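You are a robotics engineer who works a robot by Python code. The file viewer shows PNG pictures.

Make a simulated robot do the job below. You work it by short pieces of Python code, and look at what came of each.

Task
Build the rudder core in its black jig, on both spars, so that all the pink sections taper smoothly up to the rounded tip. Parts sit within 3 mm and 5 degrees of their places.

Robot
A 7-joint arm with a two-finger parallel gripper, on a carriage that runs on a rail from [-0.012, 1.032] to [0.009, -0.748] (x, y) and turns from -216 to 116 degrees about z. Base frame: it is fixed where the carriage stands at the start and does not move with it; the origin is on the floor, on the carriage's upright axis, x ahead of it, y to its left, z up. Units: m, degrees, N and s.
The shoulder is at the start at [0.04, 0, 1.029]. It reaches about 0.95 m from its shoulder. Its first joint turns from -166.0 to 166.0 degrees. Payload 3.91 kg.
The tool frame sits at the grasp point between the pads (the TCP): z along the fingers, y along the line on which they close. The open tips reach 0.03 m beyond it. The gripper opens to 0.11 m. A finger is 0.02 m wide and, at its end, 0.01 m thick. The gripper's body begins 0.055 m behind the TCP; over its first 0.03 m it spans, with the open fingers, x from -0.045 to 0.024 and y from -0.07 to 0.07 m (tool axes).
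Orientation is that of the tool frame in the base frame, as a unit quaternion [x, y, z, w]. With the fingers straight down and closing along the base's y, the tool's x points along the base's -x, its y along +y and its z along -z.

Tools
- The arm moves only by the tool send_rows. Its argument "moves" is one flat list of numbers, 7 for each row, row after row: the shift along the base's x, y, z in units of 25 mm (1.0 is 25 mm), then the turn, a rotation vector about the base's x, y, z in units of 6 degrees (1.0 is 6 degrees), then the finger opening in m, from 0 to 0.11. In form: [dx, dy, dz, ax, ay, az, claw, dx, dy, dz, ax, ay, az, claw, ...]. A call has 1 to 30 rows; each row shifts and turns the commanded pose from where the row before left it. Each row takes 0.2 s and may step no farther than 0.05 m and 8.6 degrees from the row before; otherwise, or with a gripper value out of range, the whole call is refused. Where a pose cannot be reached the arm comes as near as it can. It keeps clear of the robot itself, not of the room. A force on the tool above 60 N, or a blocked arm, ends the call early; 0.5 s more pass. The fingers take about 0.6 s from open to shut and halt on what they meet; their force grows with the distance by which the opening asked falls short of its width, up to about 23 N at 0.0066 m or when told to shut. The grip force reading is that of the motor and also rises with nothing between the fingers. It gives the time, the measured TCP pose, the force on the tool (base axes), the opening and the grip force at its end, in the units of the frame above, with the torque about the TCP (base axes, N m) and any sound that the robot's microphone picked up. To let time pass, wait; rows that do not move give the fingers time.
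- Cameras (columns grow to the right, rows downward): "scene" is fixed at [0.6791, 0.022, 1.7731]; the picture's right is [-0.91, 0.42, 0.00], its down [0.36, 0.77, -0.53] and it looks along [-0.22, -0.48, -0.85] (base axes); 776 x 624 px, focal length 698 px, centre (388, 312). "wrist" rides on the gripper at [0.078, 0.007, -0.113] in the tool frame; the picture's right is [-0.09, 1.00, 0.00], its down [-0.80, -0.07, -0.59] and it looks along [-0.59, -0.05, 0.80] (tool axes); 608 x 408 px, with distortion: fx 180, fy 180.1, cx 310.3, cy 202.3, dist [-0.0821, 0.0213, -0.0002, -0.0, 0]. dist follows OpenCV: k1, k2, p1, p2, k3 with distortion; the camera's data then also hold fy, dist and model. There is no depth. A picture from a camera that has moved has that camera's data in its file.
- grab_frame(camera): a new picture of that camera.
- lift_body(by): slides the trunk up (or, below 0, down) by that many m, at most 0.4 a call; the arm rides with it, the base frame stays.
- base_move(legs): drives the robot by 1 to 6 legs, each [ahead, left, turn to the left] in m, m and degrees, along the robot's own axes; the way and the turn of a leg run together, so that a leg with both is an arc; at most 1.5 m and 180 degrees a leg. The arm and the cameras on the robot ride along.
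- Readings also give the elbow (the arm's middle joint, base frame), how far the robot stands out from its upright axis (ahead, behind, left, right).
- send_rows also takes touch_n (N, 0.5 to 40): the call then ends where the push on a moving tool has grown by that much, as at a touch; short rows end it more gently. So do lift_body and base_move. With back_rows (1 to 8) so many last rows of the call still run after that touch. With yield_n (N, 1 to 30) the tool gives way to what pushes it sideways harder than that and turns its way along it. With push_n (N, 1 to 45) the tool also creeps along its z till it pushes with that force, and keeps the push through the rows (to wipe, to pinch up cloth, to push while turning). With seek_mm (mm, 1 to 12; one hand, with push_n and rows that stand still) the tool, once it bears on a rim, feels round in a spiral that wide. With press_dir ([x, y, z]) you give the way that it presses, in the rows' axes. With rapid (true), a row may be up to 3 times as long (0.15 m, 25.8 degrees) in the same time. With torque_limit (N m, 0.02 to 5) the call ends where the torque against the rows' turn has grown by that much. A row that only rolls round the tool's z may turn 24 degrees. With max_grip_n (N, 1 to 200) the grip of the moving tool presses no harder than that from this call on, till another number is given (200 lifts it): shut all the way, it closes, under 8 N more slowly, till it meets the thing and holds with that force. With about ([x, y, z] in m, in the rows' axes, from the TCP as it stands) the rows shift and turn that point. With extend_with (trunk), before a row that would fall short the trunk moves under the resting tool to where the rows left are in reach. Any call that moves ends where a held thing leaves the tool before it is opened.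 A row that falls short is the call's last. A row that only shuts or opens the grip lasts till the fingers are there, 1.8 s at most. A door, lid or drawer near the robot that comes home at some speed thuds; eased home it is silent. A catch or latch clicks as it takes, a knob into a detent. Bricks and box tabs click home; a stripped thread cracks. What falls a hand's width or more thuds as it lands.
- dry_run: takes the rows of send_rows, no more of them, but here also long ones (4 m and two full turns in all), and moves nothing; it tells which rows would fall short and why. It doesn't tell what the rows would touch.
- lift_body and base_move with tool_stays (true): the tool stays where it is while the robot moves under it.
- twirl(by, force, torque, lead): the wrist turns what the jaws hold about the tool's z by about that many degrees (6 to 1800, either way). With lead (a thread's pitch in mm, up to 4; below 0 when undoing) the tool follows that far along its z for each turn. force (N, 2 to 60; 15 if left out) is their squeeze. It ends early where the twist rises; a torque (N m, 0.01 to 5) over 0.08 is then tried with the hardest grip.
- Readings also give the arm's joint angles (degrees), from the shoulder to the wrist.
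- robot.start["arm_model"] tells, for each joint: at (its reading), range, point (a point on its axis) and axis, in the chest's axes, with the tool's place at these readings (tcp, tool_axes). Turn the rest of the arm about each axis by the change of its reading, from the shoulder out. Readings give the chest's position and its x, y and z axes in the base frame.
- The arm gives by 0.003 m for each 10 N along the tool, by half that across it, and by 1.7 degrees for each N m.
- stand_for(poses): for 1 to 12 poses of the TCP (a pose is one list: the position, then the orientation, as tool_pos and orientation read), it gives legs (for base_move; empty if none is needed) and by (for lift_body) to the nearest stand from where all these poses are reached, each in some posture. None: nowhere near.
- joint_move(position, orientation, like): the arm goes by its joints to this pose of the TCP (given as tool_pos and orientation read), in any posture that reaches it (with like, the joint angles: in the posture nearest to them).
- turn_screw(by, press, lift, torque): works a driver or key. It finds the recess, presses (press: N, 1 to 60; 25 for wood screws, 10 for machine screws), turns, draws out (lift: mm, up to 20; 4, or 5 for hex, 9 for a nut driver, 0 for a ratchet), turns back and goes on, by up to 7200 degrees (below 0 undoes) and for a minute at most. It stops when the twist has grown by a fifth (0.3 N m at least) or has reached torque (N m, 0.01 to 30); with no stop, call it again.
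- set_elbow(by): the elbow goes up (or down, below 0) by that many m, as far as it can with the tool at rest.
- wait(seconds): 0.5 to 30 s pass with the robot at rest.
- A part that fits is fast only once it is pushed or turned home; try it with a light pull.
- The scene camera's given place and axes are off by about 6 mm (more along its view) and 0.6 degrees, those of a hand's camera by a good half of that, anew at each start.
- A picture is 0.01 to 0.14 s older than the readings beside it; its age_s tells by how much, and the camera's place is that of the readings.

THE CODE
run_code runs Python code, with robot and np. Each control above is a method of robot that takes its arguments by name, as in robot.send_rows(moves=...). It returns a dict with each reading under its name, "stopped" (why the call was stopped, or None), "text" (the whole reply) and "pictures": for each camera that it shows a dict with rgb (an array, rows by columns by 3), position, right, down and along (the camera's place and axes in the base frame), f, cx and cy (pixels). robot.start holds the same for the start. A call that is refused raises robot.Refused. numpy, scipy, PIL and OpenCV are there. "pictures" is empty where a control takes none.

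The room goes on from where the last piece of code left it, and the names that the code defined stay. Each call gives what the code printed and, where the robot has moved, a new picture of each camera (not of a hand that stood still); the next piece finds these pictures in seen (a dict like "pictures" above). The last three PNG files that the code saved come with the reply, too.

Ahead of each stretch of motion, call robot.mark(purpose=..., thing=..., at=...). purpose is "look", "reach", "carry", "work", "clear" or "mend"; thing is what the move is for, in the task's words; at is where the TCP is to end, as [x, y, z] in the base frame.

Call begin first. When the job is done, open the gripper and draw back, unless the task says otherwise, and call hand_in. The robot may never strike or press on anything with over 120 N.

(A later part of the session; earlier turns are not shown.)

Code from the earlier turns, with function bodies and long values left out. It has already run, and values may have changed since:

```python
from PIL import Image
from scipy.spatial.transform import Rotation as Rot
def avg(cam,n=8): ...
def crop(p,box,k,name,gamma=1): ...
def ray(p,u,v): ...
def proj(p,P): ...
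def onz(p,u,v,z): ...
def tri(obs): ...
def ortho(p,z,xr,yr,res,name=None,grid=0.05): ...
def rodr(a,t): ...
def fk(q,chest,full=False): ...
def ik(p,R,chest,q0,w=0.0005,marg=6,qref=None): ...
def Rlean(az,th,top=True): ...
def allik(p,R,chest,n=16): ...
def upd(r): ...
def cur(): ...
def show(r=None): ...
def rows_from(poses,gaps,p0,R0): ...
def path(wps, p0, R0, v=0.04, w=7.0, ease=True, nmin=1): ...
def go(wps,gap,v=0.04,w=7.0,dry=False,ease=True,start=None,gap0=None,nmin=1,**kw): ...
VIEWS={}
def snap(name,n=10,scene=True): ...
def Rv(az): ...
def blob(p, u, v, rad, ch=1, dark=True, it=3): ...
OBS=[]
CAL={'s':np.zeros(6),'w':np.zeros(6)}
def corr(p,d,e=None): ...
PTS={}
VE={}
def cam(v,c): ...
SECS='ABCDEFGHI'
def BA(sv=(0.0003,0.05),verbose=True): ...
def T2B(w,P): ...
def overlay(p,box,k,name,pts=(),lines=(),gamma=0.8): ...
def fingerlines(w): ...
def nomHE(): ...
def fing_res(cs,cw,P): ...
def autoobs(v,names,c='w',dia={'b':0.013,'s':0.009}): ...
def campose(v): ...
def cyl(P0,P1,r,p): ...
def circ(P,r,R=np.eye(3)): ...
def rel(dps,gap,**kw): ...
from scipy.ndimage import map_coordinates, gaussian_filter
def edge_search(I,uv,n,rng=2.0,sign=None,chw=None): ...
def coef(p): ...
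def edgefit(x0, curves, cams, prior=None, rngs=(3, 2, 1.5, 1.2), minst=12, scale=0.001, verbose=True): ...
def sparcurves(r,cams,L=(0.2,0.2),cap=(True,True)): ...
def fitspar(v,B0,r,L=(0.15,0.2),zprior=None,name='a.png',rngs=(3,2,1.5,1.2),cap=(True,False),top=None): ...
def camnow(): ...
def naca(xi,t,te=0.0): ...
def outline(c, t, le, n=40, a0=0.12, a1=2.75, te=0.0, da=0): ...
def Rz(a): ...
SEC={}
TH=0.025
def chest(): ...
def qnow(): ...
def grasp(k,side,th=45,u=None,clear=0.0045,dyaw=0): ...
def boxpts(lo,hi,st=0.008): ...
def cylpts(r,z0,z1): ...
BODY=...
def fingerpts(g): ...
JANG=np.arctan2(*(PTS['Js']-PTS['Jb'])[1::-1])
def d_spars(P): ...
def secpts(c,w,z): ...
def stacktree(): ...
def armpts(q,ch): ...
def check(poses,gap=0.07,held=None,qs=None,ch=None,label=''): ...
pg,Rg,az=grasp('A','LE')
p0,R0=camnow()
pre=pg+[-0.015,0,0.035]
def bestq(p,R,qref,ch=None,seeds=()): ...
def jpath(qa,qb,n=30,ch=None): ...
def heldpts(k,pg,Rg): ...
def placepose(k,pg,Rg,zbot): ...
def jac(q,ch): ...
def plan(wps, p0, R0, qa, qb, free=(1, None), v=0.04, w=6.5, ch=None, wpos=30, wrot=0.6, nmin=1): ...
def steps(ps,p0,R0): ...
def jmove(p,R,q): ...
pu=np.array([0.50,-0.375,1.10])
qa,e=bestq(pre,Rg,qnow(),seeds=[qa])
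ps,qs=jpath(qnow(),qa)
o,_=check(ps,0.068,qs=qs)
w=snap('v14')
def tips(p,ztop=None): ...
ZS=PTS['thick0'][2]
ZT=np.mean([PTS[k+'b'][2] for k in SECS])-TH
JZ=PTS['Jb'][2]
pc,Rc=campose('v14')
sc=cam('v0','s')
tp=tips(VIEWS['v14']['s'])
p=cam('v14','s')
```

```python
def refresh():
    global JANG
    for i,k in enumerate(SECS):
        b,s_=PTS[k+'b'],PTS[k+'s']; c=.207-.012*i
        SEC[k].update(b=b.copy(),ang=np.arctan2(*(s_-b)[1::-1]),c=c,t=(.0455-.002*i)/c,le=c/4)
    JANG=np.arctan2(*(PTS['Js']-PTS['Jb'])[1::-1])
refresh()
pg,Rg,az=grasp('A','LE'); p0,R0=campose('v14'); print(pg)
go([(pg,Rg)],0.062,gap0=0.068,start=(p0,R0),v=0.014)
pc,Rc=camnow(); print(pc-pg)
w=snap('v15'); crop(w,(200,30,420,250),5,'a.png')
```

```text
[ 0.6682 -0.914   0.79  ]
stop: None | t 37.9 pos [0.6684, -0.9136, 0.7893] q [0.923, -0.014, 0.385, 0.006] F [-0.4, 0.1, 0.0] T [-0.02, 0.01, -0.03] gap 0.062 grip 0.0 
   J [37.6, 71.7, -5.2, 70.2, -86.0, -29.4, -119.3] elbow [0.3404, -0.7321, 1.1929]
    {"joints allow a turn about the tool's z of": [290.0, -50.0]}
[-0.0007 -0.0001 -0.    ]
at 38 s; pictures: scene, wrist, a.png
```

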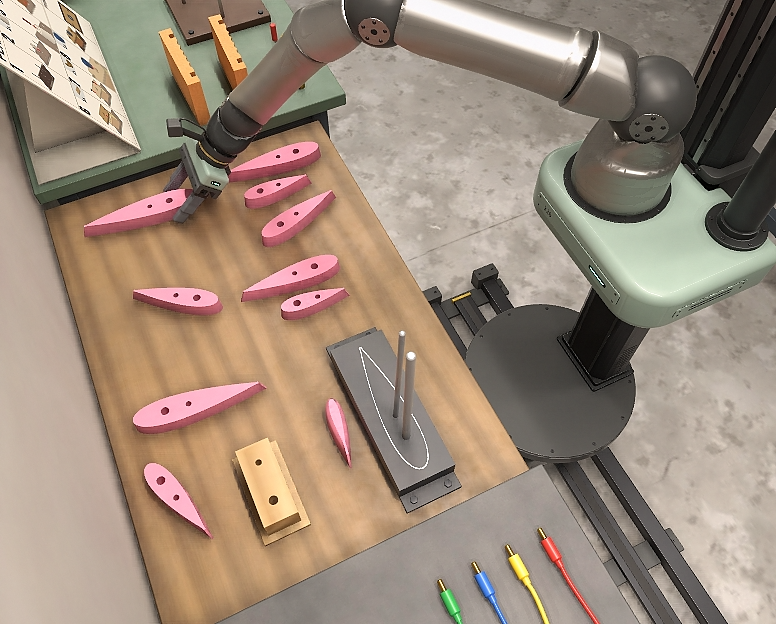

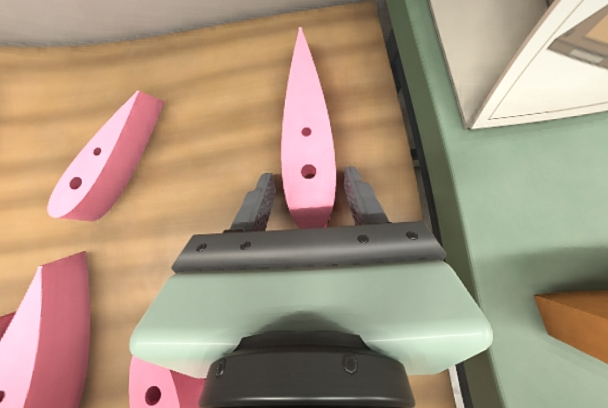

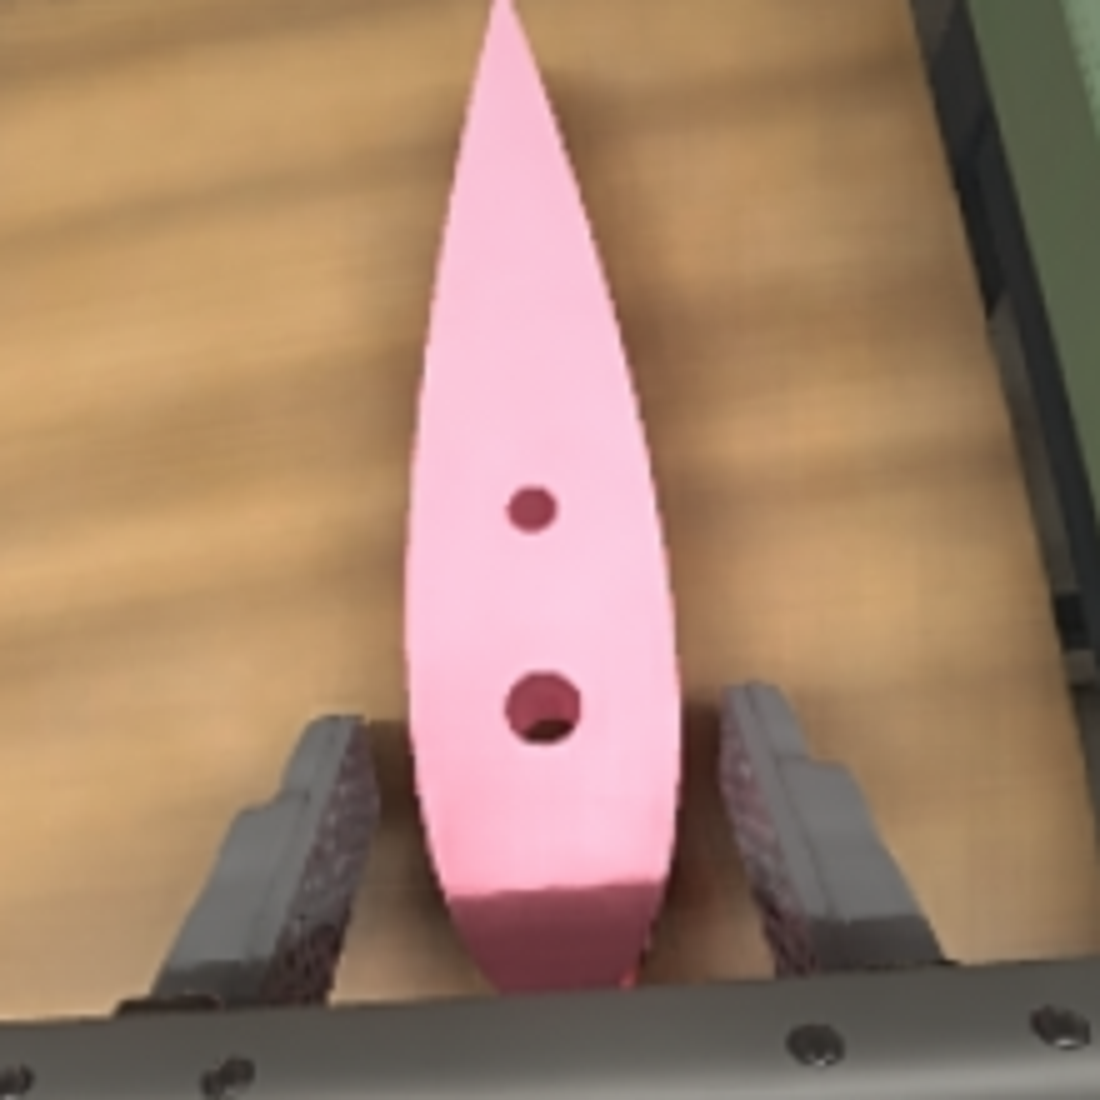

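```python
autoobs('v15',['Ab','As','Fb','Fs'])
sd=BA(sv=(0.0006,0.06),verbose=False); HE=nomHE(); refresh()
rel([(0,0,0)],0.0,max_grip_n=16)
w=snap('v16')
def fitsec(v,k,P0,Rs0,usescene=False,name='a.png',sig=(0.003,0.003,0.001,1.0,2.0,3.0),rngs=(4,2,1.2),a0=0.75,holes=(True,True)):
    # pose of the section's top face (origin: big hole); corrections in the section's own axes
    S=SEC[k]; cams=[cam(v,'w')]+([cam(v,'s')] if usescene else [])
    O=outline(S['c'],S['t'],S['le'],a0=a0,a1=2.85); On=outline(S['c'],S['t'],S['le'],a0=a0,a1=2.85,da=.001)
    an=np.linspace(0,2*np.pi,24,endpoint=False); cr=lambda r,u,d=0: np.stack([u+r*np.cos(an+d),r*np.sin(an+d),0*an],1)
    def pose(x): return P0+Rs0@x[:3],Rs0@Rot.from_rotvec(x[3:6]).as_matrix()
    def cv(x,ci):
        P,R=pose(x); f=lambda A:A@R.T+P; gr=x[6+ci]
        sg=np.sign(O[:,1:2])*[0,1,0]*gr
        o=[(f(O+sg),f(On+sg),(0,0,-1.))]
        if holes[0]: o.append((f(cr(.0064-gr,0)),f(cr(.0064-gr,0,-.01)),(0,0,-1.)))
        if holes[1]: o.append((f(cr(.0044-gr,.036)),f(cr(.0044-gr,.036,-.01)),(0,0,-1.)))
        return o
    s=np.r_[sig[:3],np.radians(sig[3:]),.0003,.0003]
    x,M=edgefit(np.zeros(8),cv,cams,lambda x:x/s*3,rngs=rngs,minst=20)
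    P,R=pose(x); print(' corr mm',(x[:3]*1000).round(2),'deg',np.degrees(x[3:6]).round(2),'grow',(x[6:]*1000).round(2))
    ims=[]
    for ci,p in enumerate(cams):
        u=proj(p,P+R@[.04,0,0])[0].astype(int); h=90; u=np.clip(u,h,[p['rgb'].shape[1]-h,p['rgb'].shape[0]-h])
        ims.append(overlay(p,(int(u[0]-h),int(u[1]-h),int(u[0]+h),int(u[1]+h)),5,None,lines=[c[0][i:j] for c in cv(x,ci) for i,j in ((0,40),(40,80)) if len(c[0])>i],gamma=1))
    if name: Image.fromarray(np.hstack(ims)).save(name)
    return P,R
def toolpose(v):
    # tool pose consistent with the refined camera of that view
    p=cam(v,'w'); h=corr(HE,CAL['w']); C=np.stack([p['right'],p['down'],p['along']],1); H=np.stack([h['right'],h['down'],h['along']],1)
    R=C@H.T; return p['position']-R@h['position'],R
S=SEC['A']
P,R=fitsec('v15','A',S['b'],Rz(S['ang']),name=None)
P,R=fitsec('v16','A',S['b'],Rz(S['ang']))
pt,Rt=toolpose('v16'); INH=(Rt.T@(P-pt),Rt.T@R); print(INH)
held=heldpts('A',pg,Rg)
for pl,azl,zb in (((0.60,-0.86,0.95),172,1.09),((0.57,-0.82,1.0),165,1.085)):
    pl=np.array(pl); Rl=Rlean(azl,45)
    ps=path([(pt+[0,0,.03],Rt),(pl,Rl)],pt,Rt); o,Q=check(ps,0.047,held)
    pp,Rp=placepose('A',pg,Rg,zb); qp,e=bestq(pp,Rp,Q[-1],seeds=[np.array([-34,34,7,87,-37,92,-41.])])
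    ps,qs=jpath(Q[-1],qp); check(ps,0.047,held=held,qs=qs); print(np.array([np.r_[p,(R@Rg.T)[2,2]] for p,R in ps])[::4].round(3))
```

```text
Ab [1.07 0.15]; As [1.1  0.15]; Fb [0.92 0.17]; Fs [0.81 0.21]; 
stop: None | t 39.3 pos [0.6667, -0.913, 0.7928] q [0.922, -0.014, 0.386, 0.006] F [-1.3, 0.6, 0.0] T [-0.04, 0.01, 0.0] gap 0.0448 grip 13.8 
   J [37.6, 71.6, -5.2, 70.3, -86.0, -29.4, -119.2] elbow [0.3404, -0.7321, 1.1929]
    {'mean force': [-0.17, -0.02, -0.02], "joints allow a turn about the tool's z of": [290.0, -50.0]}
fit rms px 0.14 n 80
 corr mm [ 0.03 -0.06 -0.07] deg [-0.   -0.13  0.14] grow [-0.04  0.  ]
fit rms px 0.13 n 80
 corr mm [ 0.47  0.85 -0.03] deg [ 0.02 -0.44 -0.35] grow [-0.04  0.  ]
(array([ 0.0104, -0.0001,  0.0225]), array([[ 0.7077,  0.0082,  0.7064],
       [ 0.0121, -0.9999, -0.0005],
       [ 0.7064,  0.0089, -0.7078]]))
 min: body,fing,held,arm to core | zbody zheld zarm | -xmax ymin -ikerr
   [ 0.355  0.384  0.392  0.358  0.817  0.779  0.9   -0.856 -0.987 -0.   ] [5 5 5 0 0 0 0 0 0 4] n 6 J end [  34.   43.   -7.  101.  -79.  -26. -122.]
 min: body,fing,held,arm to core | zbody zheld zarm | -xmax ymin -ikerr
   [ 0.062  0.033  0.032  0.137  0.956  0.917  1.04  -0.842 -0.929  0.   ] [24 27 27 20  0  0  0  8  0  0] n 30 J end [-37.  33.   2.  86. -35.  93. -43.]
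[[ 0.6   -0.86   0.95   1.   ]
 [ 0.651 -0.808  0.966  0.999]
 [ 0.685 -0.741  0.985  0.998]
 [ 0.697 -0.661  1.006  0.996]
 [ 0.686 -0.573  1.028  0.995]
 [ 0.651 -0.481  1.052  0.994]
 [ 0.594 -0.392  1.08   0.997]
 [ 0.518 -0.311  1.113  1.   ]]
 min: body,fing,held,arm to core | zbody zheld zarm | -xmax ymin -ikerr
   [ 0.347  0.367  0.37   0.358  0.816  0.778  0.9   -0.856 -0.987 -0.   ] [7 7 7 0 0 0 0 0 0 5] n 8 J end [  29.   32.   -9.  112.  -68.  -20. -125.]
 min: body,fing,held,arm to core | zbody zheld zarm | -xmax ymin -ikerr
   [ 0.063  0.03   0.027  0.137  1.006  0.961  1.054 -0.79  -0.883  0.   ] [23 26 27 19  0  5  0  8  0  0] n 30 J end [-38.  33.   1.  86. -34.  92. -43.]
[[ 0.57  -0.82   1.     1.   ]
 [ 0.613 -0.773  1.005  0.998]
 [ 0.642 -0.711  1.014  0.995]
 [ 0.654 -0.639  1.027  0.992]
 [ 0.648 -0.558  1.042  0.991]
 [ 0.622 -0.473  1.06   0.992]
 [ 0.577 -0.39   1.082  0.996]
 [ 0.515 -0.311  1.11   1.   ]]
at 39 s; pictures: scene, wrist, a.png
```

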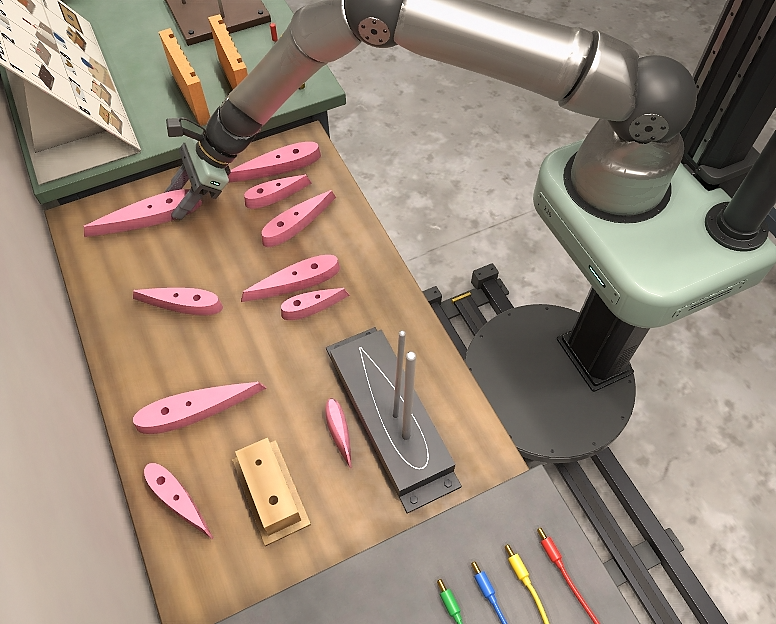

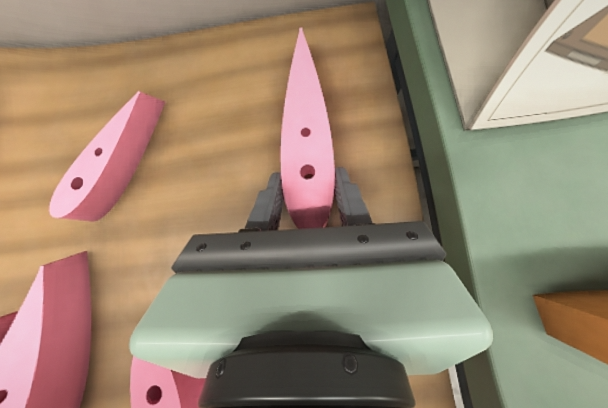

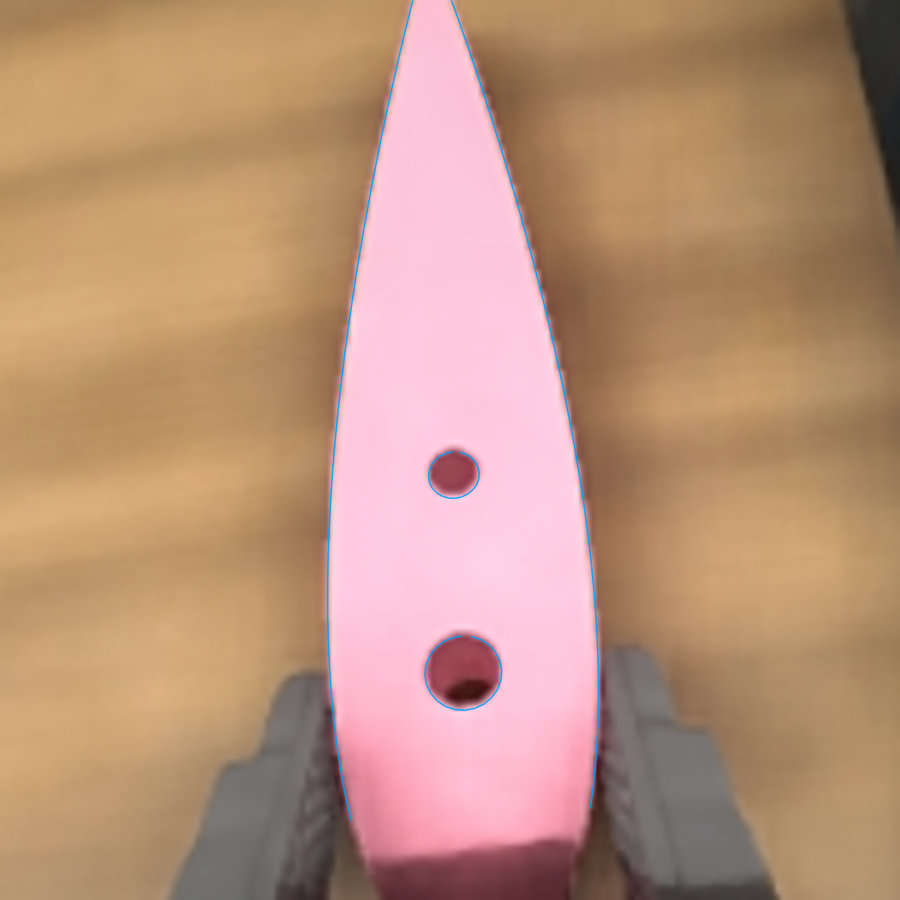

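```python
def fitsec(v,k,P0,Rs0,usescene=False,name='a.png',sig=(0.003,0.003,0.001,1.0,2.0,3.0),rngs=(4,2,1.2),a0=0.75,a1=2.85,holes=(True,True),verbose=True):
    S=SEC[k]; cams=[cam(v,'w')]+([cam(v,'s')] if usescene else [])
    O=outline(S['c'],S['t'],S['le'],a0=a0,a1=a1); On=outline(S['c'],S['t'],S['le'],a0=a0,a1=a1,da=.001)
    an=np.linspace(0,2*np.pi,24,endpoint=False); cr=lambda r,u,d=0: np.stack([u+r*np.cos(an+d),r*np.sin(an+d),0*an],1)
    def pose(x): return P0+Rs0@x[:3],Rs0@Rot.from_rotvec(x[3:6]).as_matrix()
    def cv(x,ci):
        P,R=pose(x); f=lambda A:A@R.T+P; gr=x[6+ci]
        sg=np.sign(O[:,1:2])*[0,1,0]*gr
        o=[(f(O+sg),f(On+sg),(0,0,-1.))]
        if holes[0]: o.append((f(cr(.0064-gr,0)),f(cr(.0064-gr,0,.01)),(0,0,-1.)))
        if holes[1]: o.append((f(cr(.0044-gr,.036)),f(cr(.0044-gr,.036,.01)),(0,0,-1.)))
        return o
    s=np.r_[sig[:3],np.radians(sig[3:]),.0003,.0003]
    x,M=edgefit(np.zeros(8),cv,cams,lambda x:x/s*3,rngs=rngs,minst=20,verbose=verbose)
    P,R=pose(x); print(' corr mm',(x[:3]*1000).round(2),'deg',np.degrees(x[3:6]).round(2),'grow',(x[6:]*1000).round(2))
    ims=[]
    for ci,p in enumerate(cams):
        u=proj(p,P+R@[.04,0,0])[0].astype(int); h=90; u=np.clip(u,h,[p['rgb'].shape[1]-h,p['rgb'].shape[0]-h])
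        ims.append(overlay(p,(int(u[0]-h),int(u[1]-h),int(u[0]+h),int(u[1]+h)),4,None,lines=[c[0][i:j] for c in cv(x,ci) for i,j in ((0,40),(40,80)) if len(c[0])>i],gamma=1))
    if name: Image.fromarray(np.hstack(ims)).save(name)
    return P,R
def inhand(v,k,**kw):
    global INH
    pt,Rt=toolpose(v); P,R=fitsec(v,k,pt+Rt@INH[0],Rt@INH[1],**kw); INH=(Rt.T@(P-pt),Rt.T@R); return P,R
P,R=inhand('v16','A',name=None)
robot.mark(purpose='carry',thing='largest pink section',at=[0.497,-0.293,0.825])
go([(pt+[-.002,.001,.03],Rt),((0.585,-0.84,0.975),Rlean(169,45))],0.0,start=(pt,Rt))
snap('v17'); P,R=inhand('v17','A',sig=(0.003,0.003,0.002,1.5,4,3),usescene=False); print(R)
```

```text
fit rms px 0.15 n 128
 corr mm [ 0.75  0.04 -0.34] deg [-0.1   0.21  0.01] grow [0.06 0.  ]
stop: None | t 41.2 pos [0.5827, -0.8383, 0.9764] q [0.92, -0.092, 0.379, 0.037] F [0.8, -0.1, -0.7] T [0.01, 0.0, 0.01] gap 0.0448 grip 14.0 
   J [33.0, 36.9, -6.3, 107.1, -74.1, -22.1, -123.9] elbow [0.2615, -0.6438, 1.3899]
    {"joints allow a turn about the tool's z of": [360.0, -50.0]}
fit rms px 0.17 n 126
 corr mm [-0.01 -0.02 -0.03] deg [-0.14 -0.02  0.02] grow [0.07 0.  ]
[[ 0.9779  0.209   0.0072]
 [-0.209   0.9779  0.0019]
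 [-0.0066 -0.0033  1.    ]]
at 41 s; pictures: scene, wrist, a.png
```

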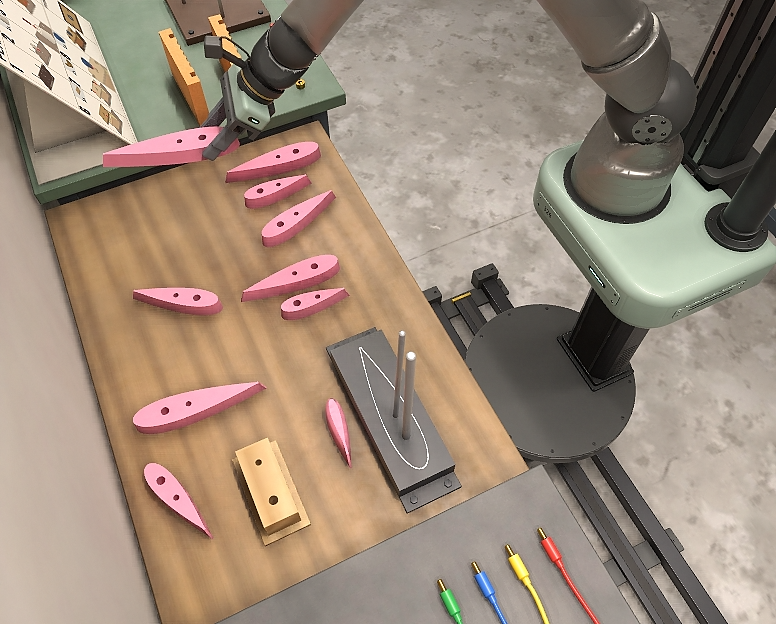

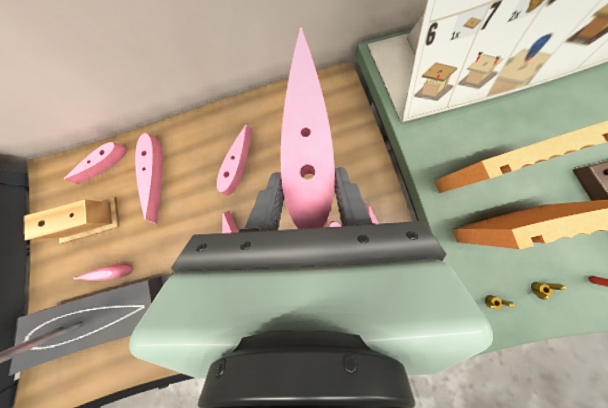

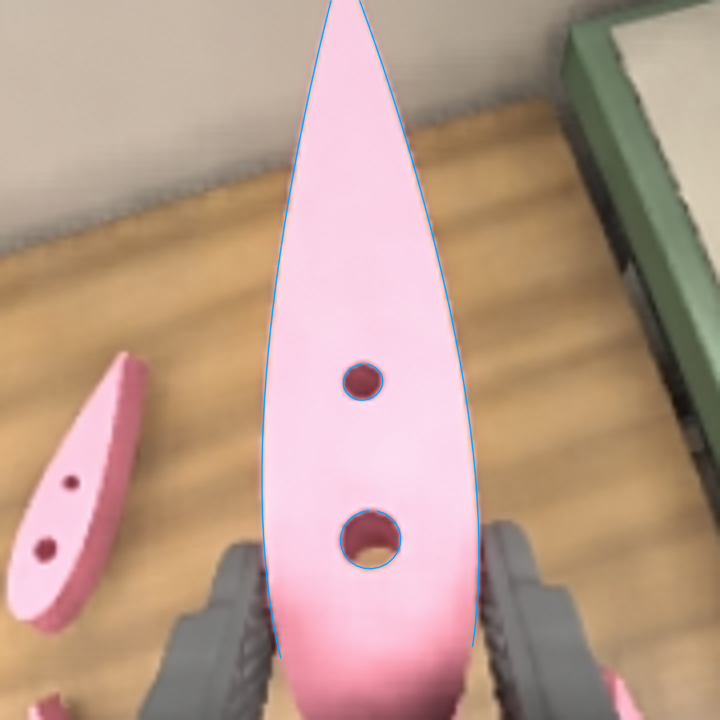

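```python
BIGB=np.array([0,0,-TH]); SMB=np.array([0.036,0,-TH])
def Rsec(yaw,pitch=0): return Rz(yaw)@Rot.from_euler('y',pitch,degrees=True).as_matrix()
def toolfor(ref,X,Rs):
    P=np.array(X)-Rs@ref; Rt=Rs@INH[1].T; return P-Rt@INH[0],Rt
def secnow(pt,Rt): return pt+Rt@INH[0],Rt@INH[1]
def heldnow(k):
    S=SEC[k]; P=np.vstack([secpts(S['c'],S['c']*S['t'],0),secpts(S['c']+.012,S['c']*S['t']+.002,-TH)]); return P@INH[1].T+INH[0]
def report(pt,Rt,tp):
    P,R=secnow(pt,Rt); b=P+R@BIGB; s_=P+R@SMB
    print('big-tip',((b-tp[0])*1000).round(1),'small-tip',((s_-tp[1])*1000).round(1),'yaw %.1f pitch %.1f roll %.1f'%(np.degrees(np.arctan2(R[1,0],R[0,0])-JANG),np.degrees(-np.arcsin(R[2,0])),np.degrees(np.arcsin(R[2,1]))))
    return P,R
tp=tips(VIEWS['v17']['s']); print(tp)
pp,Rp=toolfor(SMB,tp[1]+[0,0,0.04],Rsec(JANG,8))
qp,e=bestq(pp,Rp,qnow(),seeds=[np.array([-34,34,7,87,-37,92,-41.])])
ps,qs=jpath(qnow(),qp,40); o,_=check(ps,0.047,held=heldnow('A'),qs=qs)
assert o[:,:4].min()>0.018 and o[:,7].min()>-0.86
jmove(pp,Rp,qp)
snap('v18')
P,R=inhand('v18','A',sig=(0.003,0.003,0.002,1.5,4,3)); report(*toolpose('v18'),tp);
```

```text
[[ 0.4961 -0.3158  1.0429]
 [ 0.4925 -0.3475  1.0429]]
 min: body,fing,held,arm to core | zbody zheld zarm | -xmax ymin -ikerr
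   [ 0.069  0.031  0.028  0.147  0.983  0.942  1.053 -0.813 -0.905  0.   ] [31 35 36 26  0  0  0 11  0  0] n 40 J end [-31.  29.   9.  89. -33.  88. -43.]
stop: None | t 44.9 pos [0.4913, -0.2932, 1.1241] q [0.677, -0.663, 0.23, 0.222] F [0.1, 0.0, -0.2] T [0.03, -0.01, -0.01] gap 0.0448 grip 13.5 
   J [-31.9, 29.2, 7.1, 88.7, -32.3, 88.0, -43.5] elbow [0.2294, -0.3813, 1.421]
fit rms px 0.18 n 116
 corr mm [-0.02  0.06 -0.15] deg [-0.1   0.01 -0.03] grow [0.07 0.  ]
big-tip [-3.4  2.8 45.2] small-tip [ 0.7 -1.2 40.4] yaw 0.0 pitch 7.7 roll -0.1
at 45 s; pictures: scene, wrist, a.png
```

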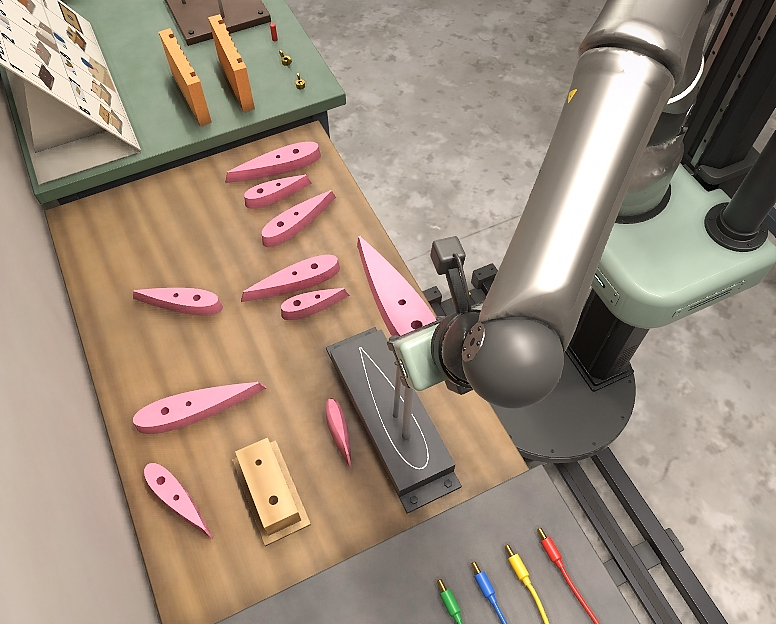

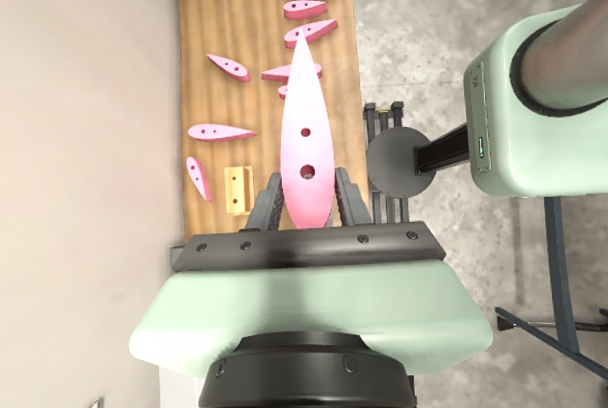

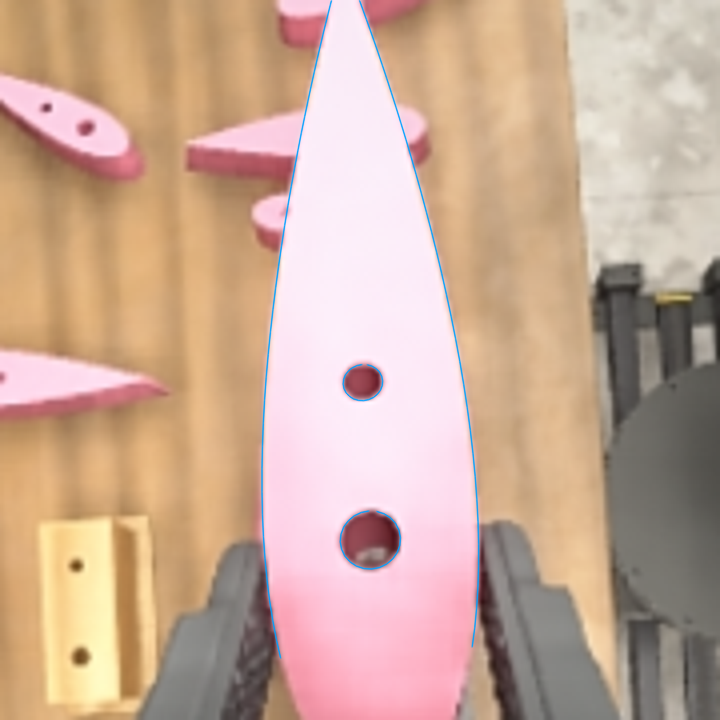

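```python
def heldobs(v,P,R,which='bs'):
    for h,u in (('b',0),('s',.036)):
        if h not in which: continue
        n='h'+h+v; PTS[n]=P+R@[u,0,0]
        for c in 'sw':
            p=cam(v,c); uv=proj(p,PTS[n])[0]
            if c=='w': o=uv
            else:
                e=np.abs(proj(p,PTS[n]+np.array([[1,0,0],[0,1,0]])*(.0064 if h=='b' else .0044))-uv); o=blob(VIEWS[v][c],*uv,np.linalg.norm(e,axis=1).max()+1.6)
                print(n,'scene offset px',(o[:2]-uv).round(2),'mm',((onz(p,o[0],o[1],PTS[n][2])-PTS[n])*1000).round(1))
            OBS[:]=[x for x in OBS if not(x[0]==v and x[1]==c and x[2]==n)]; OBS.append((v,c,n,o[0],o[1]))
autoobs('v18',['Bb','Bs','Gb','Gs','Fb','Fs','Hb','Hs','Eb'])
heldobs('v18',P,R)
sd=BA(sv=(0.0006,0.06)); sc=cam('v0','s'); HE=nomHE()
tp=tips(VIEWS['v17']['s']); print(tp)
P,R=inhand('v18','A',sig=(0.003,0.003,0.002,1.5,4,3),name=None); report(*toolpose('v18'),tp); print(PTS['hbv18']-P,PTS['hsv18']-P-R@[.036,0,0])
overlay(cam('v18','s'),(370,280,450,400),8,'a.png',pts=[tp],lines=[circ(P,.0064,R),circ(P+R@[.036,0,0],.0044,R)],gamma=1);
```

```text
Bb [-0.46 -1.11]; Bs [-0.46 -1.07]; Gb [-0.35 -1.01]; Gs [-0.36 -0.94]; Fb [-0.36 -0.99]; Fs [-0.34 -0.99]; Eb [-0.62 -1.13]; 
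hbv18 scene offset px [1.69 1.79] mm [-0.7  2.8  0. ]
hsv18 scene offset px [1.21 0.85] mm [-0.7  1.6  0. ]
v0 s rms 0.07 []
v2 w rms 0.07 []
v3 w rms 0.06 []
v4 w rms 0.05 []
v5 w rms 0.05 []
v6 w rms 0.09 []
v9 w rms 0.07 []
v8 w rms 0.04 []
v14 w rms 0.06 []
v13 w rms 0.05 []
v15 w rms 0.02 []
v18 w rms 0.09 []
ztop 0.7834944694966905 spacing 0.035978135769253065 4.7441715418260707e-05
s [-2.5466  5.1649  6.5195] [-0.0816 -0.167  -0.1348] sd [1.0253 1.3218 1.239 ] [0.0634 0.0567 0.071 ]
w [ 1.6028 -1.7735 -0.9873] [-0.4014  0.1913 -0.0999] sd [0.2901 0.426  0.656 ] [0.0596 0.0702 0.0589]
{'v13': [-0.2, -0.73, -0.02, -0.05, 0.02, -0.03], 'v14': [-0.25, -0.01, -0.39, 0.0, 0.03, -0.03], 'v15': [0.16, 0.54, 0.06, 0.01, -0.0, -0.0], 'v18': [-0.73, 1.03, 0.03, 0.09, 0.03, 0.02], 'v2': [0.21, -0.0, -0.01, -0.0, -0.0, 0.01], 'v3': [0.7, -0.21, 0.32, -0.02, -0.05, 0.02], 'v4': [-0.29, -0.21, -0.05, -0.02, -0.0, -0.03], 'v5': [0.14, -0.21, 0.21, 0.01, 0.02, -0.01], 'v6': [0.31, 0.16, -0.23, 0.01, -0.01, 0.04], 'v8': [-0.26, 0.14, -0.24, 0.0, 0.02, -0.01], 'v9': [0.17, -0.32, 0.39, -0.02, -0.02, 0.0]}
[[ 0.4964 -0.3166  1.0429]
 [ 0.4927 -0.3483  1.0429]]
fit rms px 0.18 n 116
 corr mm [ 0.08 -0.02  0.55] deg [-0.04 -0.02 -0.01] grow [0.07 0.  ]
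big-tip [-4.5  5.  45.8] small-tip [-0.4  1.  40.9] yaw 0.0 pitch 7.8 roll -0.2
[ 0.0001 -0.0003 -0.0024] [ 0.0001 -0.0006 -0.0012]
at 45 s; pictures: a.png
```

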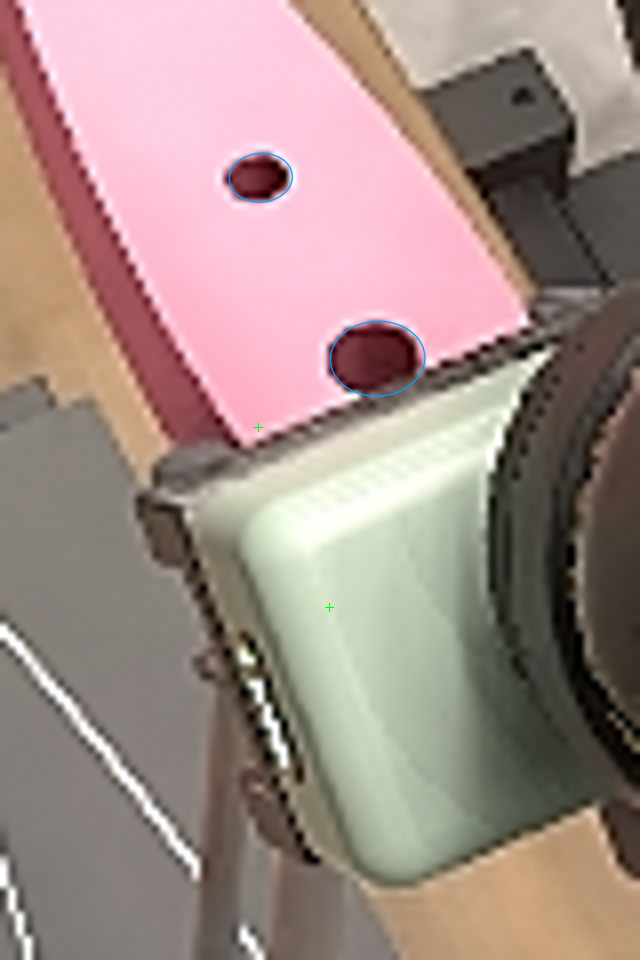

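```python
OBS[:]=[x for x in OBS if x[2]!='hbv18']
def relevel():
    global sc,HE,ZS,ZT,JZ
    sc=cam('v0','s'); HE=nomHE(); ZS=PTS['thick0'][2]; ZT=np.mean([PTS[k+'b'][2] for k in SECS])-TH; JZ=PTS['Jb'][2]; refresh()
sd=BA(sv=(0.0008,0.08),verbose=False); relevel(); print(ZS,ZT,JZ,PTS['thin0'],VE['v18'])
tp=tips(VIEWS['v17']['s']); print(tp)
P,R=inhand('v18','A',sig=(0.003,0.003,0.002,1.5,4,3),name=None); pt,Rt=toolpose('v18'); report(pt,Rt,tp); print(PTS['hsv18']-P-R@[.036,0,0])
pp,Rp=toolfor(SMB,tp[1]+[0,0,0.004],Rsec(JANG,8))
go([(pp,Rp)],0.0,start=(pt,Rt),v=0.015)
snap('v19'); VE['v19']=VE['v18'].copy()
P,R=secnow(*toolpose('v19'))
autoobs('v19',['Bb','Bs','Gb','Gs','Fb','Fs','Eb']); heldobs('v19',P,R,'s')
sd=BA(sv=(0.0008,0.08),verbose=False); relevel(); tp=tips(VIEWS['v17']['s'])
P,R=inhand('v19','A',sig=(0.003,0.003,0.002,1.5,4,3),name='b.png'); pt,Rt=toolpose('v19'); report(pt,Rt,tp); print(PTS['hsv19']-P-R@[.036,0,0],VE['v19'])
overlay(cam('v19','s'),(370,280,450,400),8,'a.png',pts=[tp],lines=[circ(P,.0064,R),circ(P+R@[.036,0,0],.0044,R)],gamma=1);
```

```text
1.0434623341908882 0.7579156653055551 0.7927064447318186 [ 0.7101 -0.3674  1.044 ] [-0.0004  0.001   0.      0.002   0.0009  0.0003]
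[[ 0.4962 -0.3161  1.0435]
 [ 0.4926 -0.3477  1.0435]]
fit rms px 0.18 n 116
 corr mm [-0.01 -0.   -0.21] deg [-0.09  0.05  0.01] grow [0.07 0.  ]
big-tip [-4.1  4.6 45.1] small-tip [-0.   0.6 40.1] yaw 0.1 pitch 7.9 roll -0.3
[-0.      0.0002  0.0006]
stop: None | t 45.9 pos [0.4909, -0.2927, 1.0893] q [0.677, -0.664, 0.229, 0.219] F [0.3, 0.0, 0.9] T [0.06, -0.02, 0.0] gap 0.0448 grip 14.1 
   J [-31.9, 31.3, 7.0, 91.3, -32.6, 83.6, -40.9] elbow [0.2407, -0.3764, 1.4143]
    {"joints allow a turn about the tool's z of": [290.0, -140.0]}
Bb [ 0.52 -0.44]; Bs [ 0.53 -0.27]; Gb [ 0.56 -0.51]; Gs [ 0.56 -0.34]; Fb [ 0.74 -0.29]; Fs [ 0.64 -0.14]; Eb [ 0.77 -0.11]; 
hsv19 scene offset px [-0.99  1.27] mm [1.8 1.1 0. ]
fit rms px 0.21 n 120
 corr mm [-0.04 -0.07  0.27] deg [-0.03 -0.03  0.02] grow [0.08 0.  ]
big-tip [-4.9  5.1  8.3] small-tip [-0.8  1.1  3.2] yaw 0.1 pitch 8.3 roll -0.1
[ 0.0002 -0.001  -0.0025] [ 0.0003  0.0013 -0.0001  0.0012 -0.0002  0.0014]
at 46 s; pictures: scene, wrist, b.png, a.png
```

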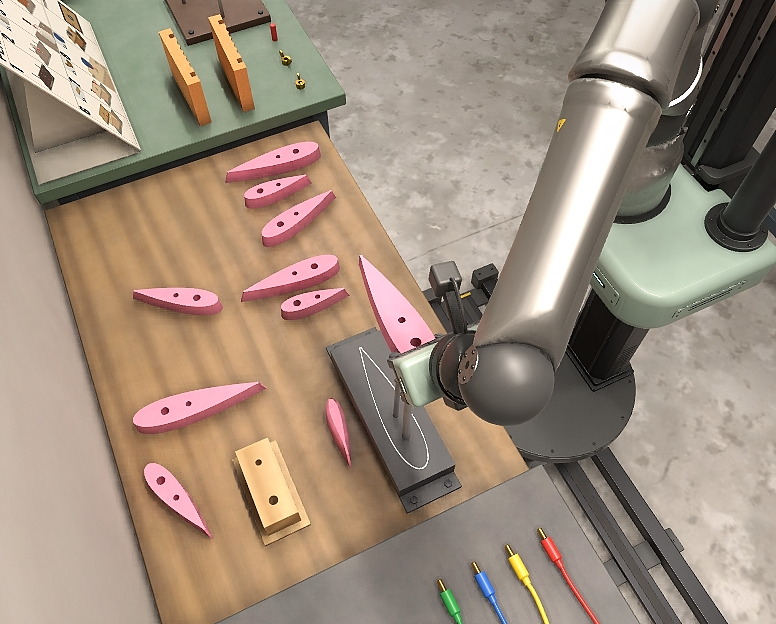

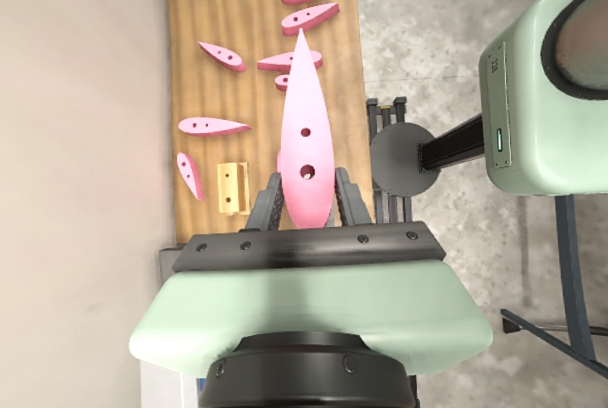

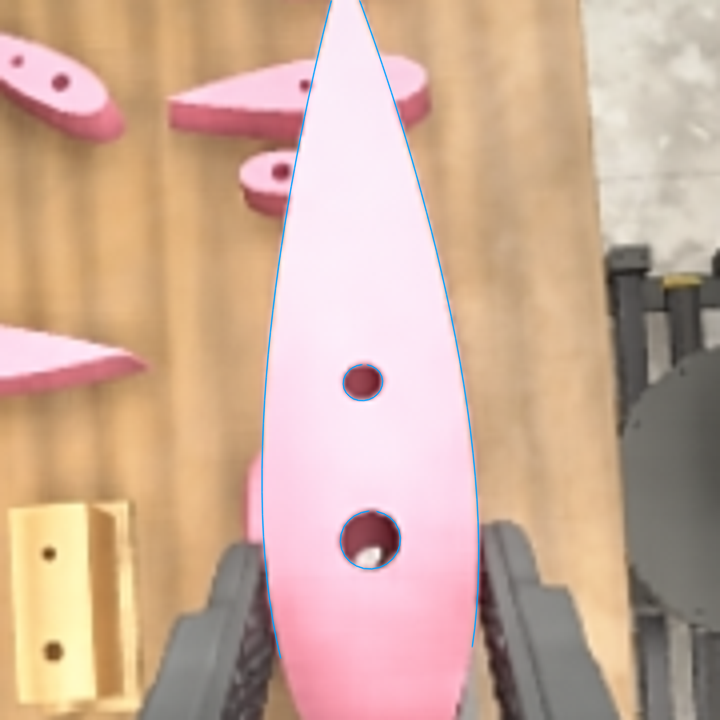

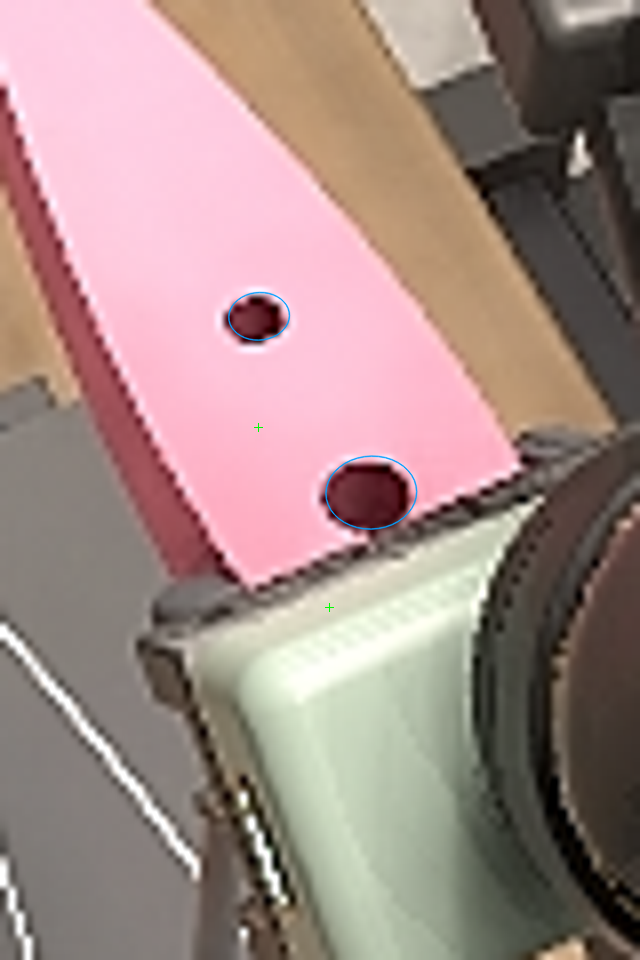

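```python
rel([(.0003,-.0013,-.0015),(0,0,-.0025),(0,0,-.0025),(.0005,-.0005,-.0005),(.002,-.0016,0),(.002,-.0016,0)],0.0,touch_n=4)
def look(v,k,prev,statics,held='s',name='a.png'):
    snap(v); VE[v]=VE[prev]*0.7
    P,R=inhand(v,k,sig=(0.003,0.003,0.002,1.5,4,3),name=None,verbose=False)
    return P,R
P,R=look('v20','A','v19',[]); pt,Rt=toolpose('v20'); report(pt,Rt,tp)
def holeoff(v,P,R,which='s'):
    p=cam(v,'s'); out=[]
    for h in which:
        X=P+R@[.036 if h=='s' else 0,0,0]; uv=proj(p,X)[0]
        e=np.abs(proj(p,X+np.array([[1,0,0],[0,1,0]])*(.0064 if h=='b' else .0044))-uv); o=blob(VIEWS[v]['s'],*uv,np.linalg.norm(e,axis=1).max()+1.8)
        out.append(onz(p,o[0],o[1],X[2])-X)
    print('scene says',(np.array(out)*1000).round(1)); return np.mean(out,0)
holeoff('v20',P,R)
def pics(v,P,R,tp,name='a.png'):
    p=cam(v,'s'); up=[np.r_[PTS['Jb'][:2],ZS],np.r_[PTS['Js'][:2],ZS]]
    a=overlay(p,(370,290,450,450),5,None,lines=[circ(P,.0064,R),circ(P+R@[.036,0,0],.0044,R)]+cyl(PTS['Jb'],up[0],.006,p)+cyl(PTS['Js'],up[1],.004,p),gamma=.8)
    b=overlay(cam(v,'w'),(270,110,350,210),8,None,pts=[tp],gamma=1)
    Image.fromarray(np.hstack([a,b])).save(name)
pics('v20',P,R,tp)
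```

```text
stop: None | t 47.4 pos [0.4961, -0.2965, 1.0821] q [0.677, -0.664, 0.229, 0.219] F [-0.2, 0.1, -0.7] T [0.02, -0.02, 0.0] gap 0.0448 grip 13.9 
   J [-31.4, 31.8, 6.7, 91.6, -32.9, 82.6, -41.1] elbow [0.2421, -0.3799, 1.4103]
    {"joints allow a turn about the tool's z of": [290.0, -140.0]}
 corr mm [ 0.11  0.02 -0.11] deg [-0.    0.04 -0.01] grow [0.08 0.  ]
big-tip [0.7 0.4 1.4] small-tip [ 4.7 -3.6 -3.8] yaw 0.1 pitch 8.3 roll -0.1
scene says [[-0.6 -0.7  0. ]]
at 47 s; pictures: scene, wrist, a.png
```

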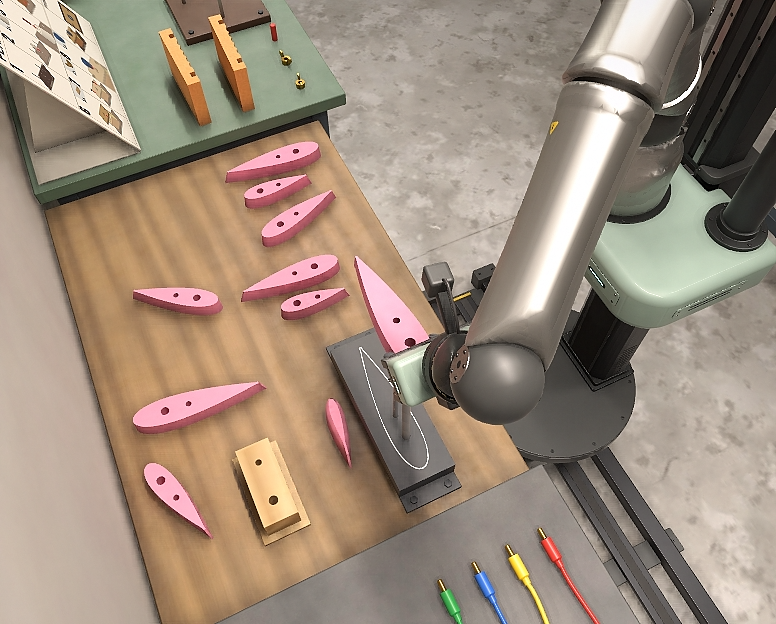

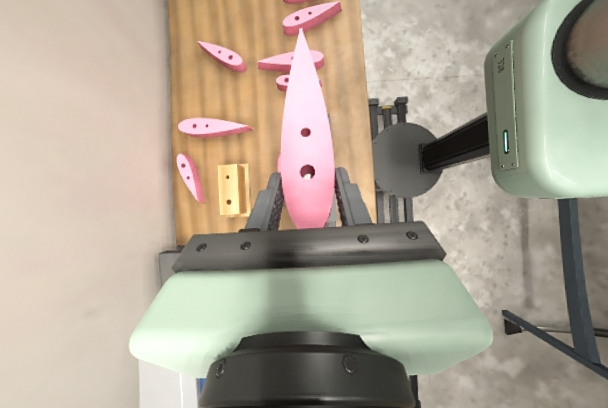

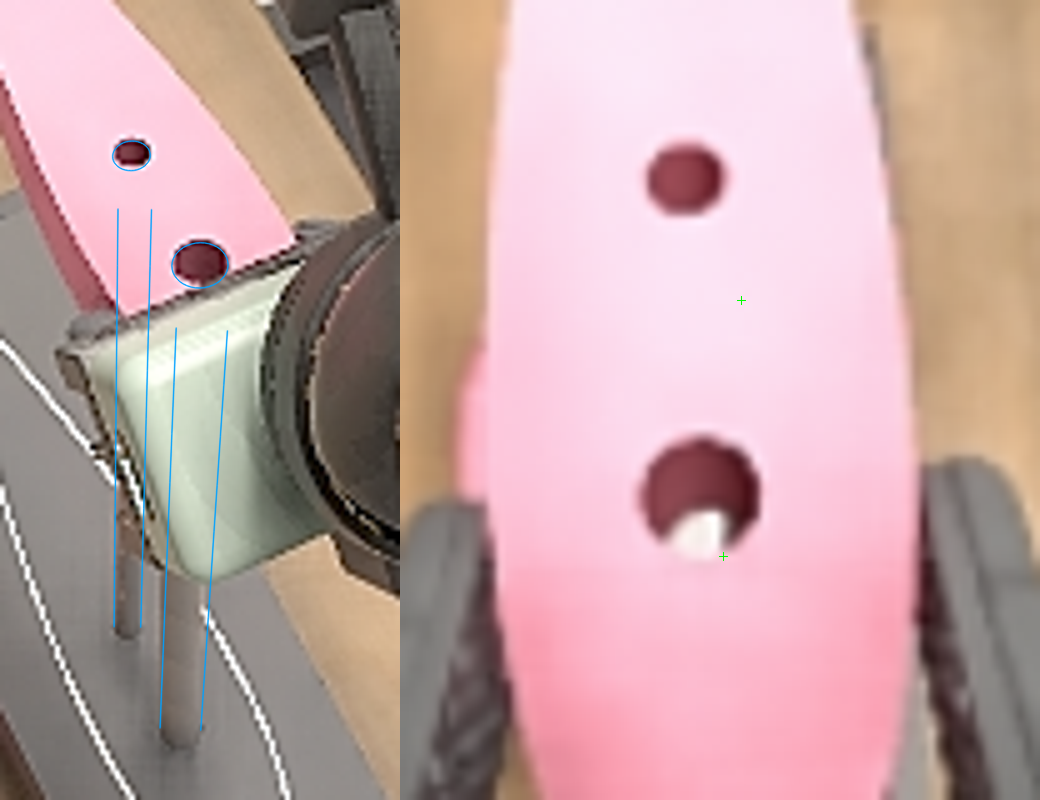

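```python
ims=[]
for v in ('v18','v19','v20'):
    P_,R_=secnow(*toolpose(v))
    ims.append(overlay(cam(v,'w'),(293,158,323,194),16,None,lines=[circ(tp[0],.004),circ(tp[0]-[0,0,.002],.006),circ(P_+R_@BIGB,.0064,R_)],gamma=1.3))
Image.fromarray(np.hstack(ims)).save('a.png')
ims=[]
for v in ('v17','v19','v20'):
    p=cam(v,'s'); up=[np.r_[PTS['Jb'][:2],ZS],np.r_[PTS['Js'][:2],ZS]]
    ims.append(overlay(p,(383,375,423,445),12,None,lines=cyl(PTS['Jb'],up[0],.006,p)+cyl(PTS['Js'],up[1],.004,p),gamma=.8))
Image.fromarray(np.hstack(ims)).save('b.png')
```

```text
at 47 s; pictures: a.png, b.png
```

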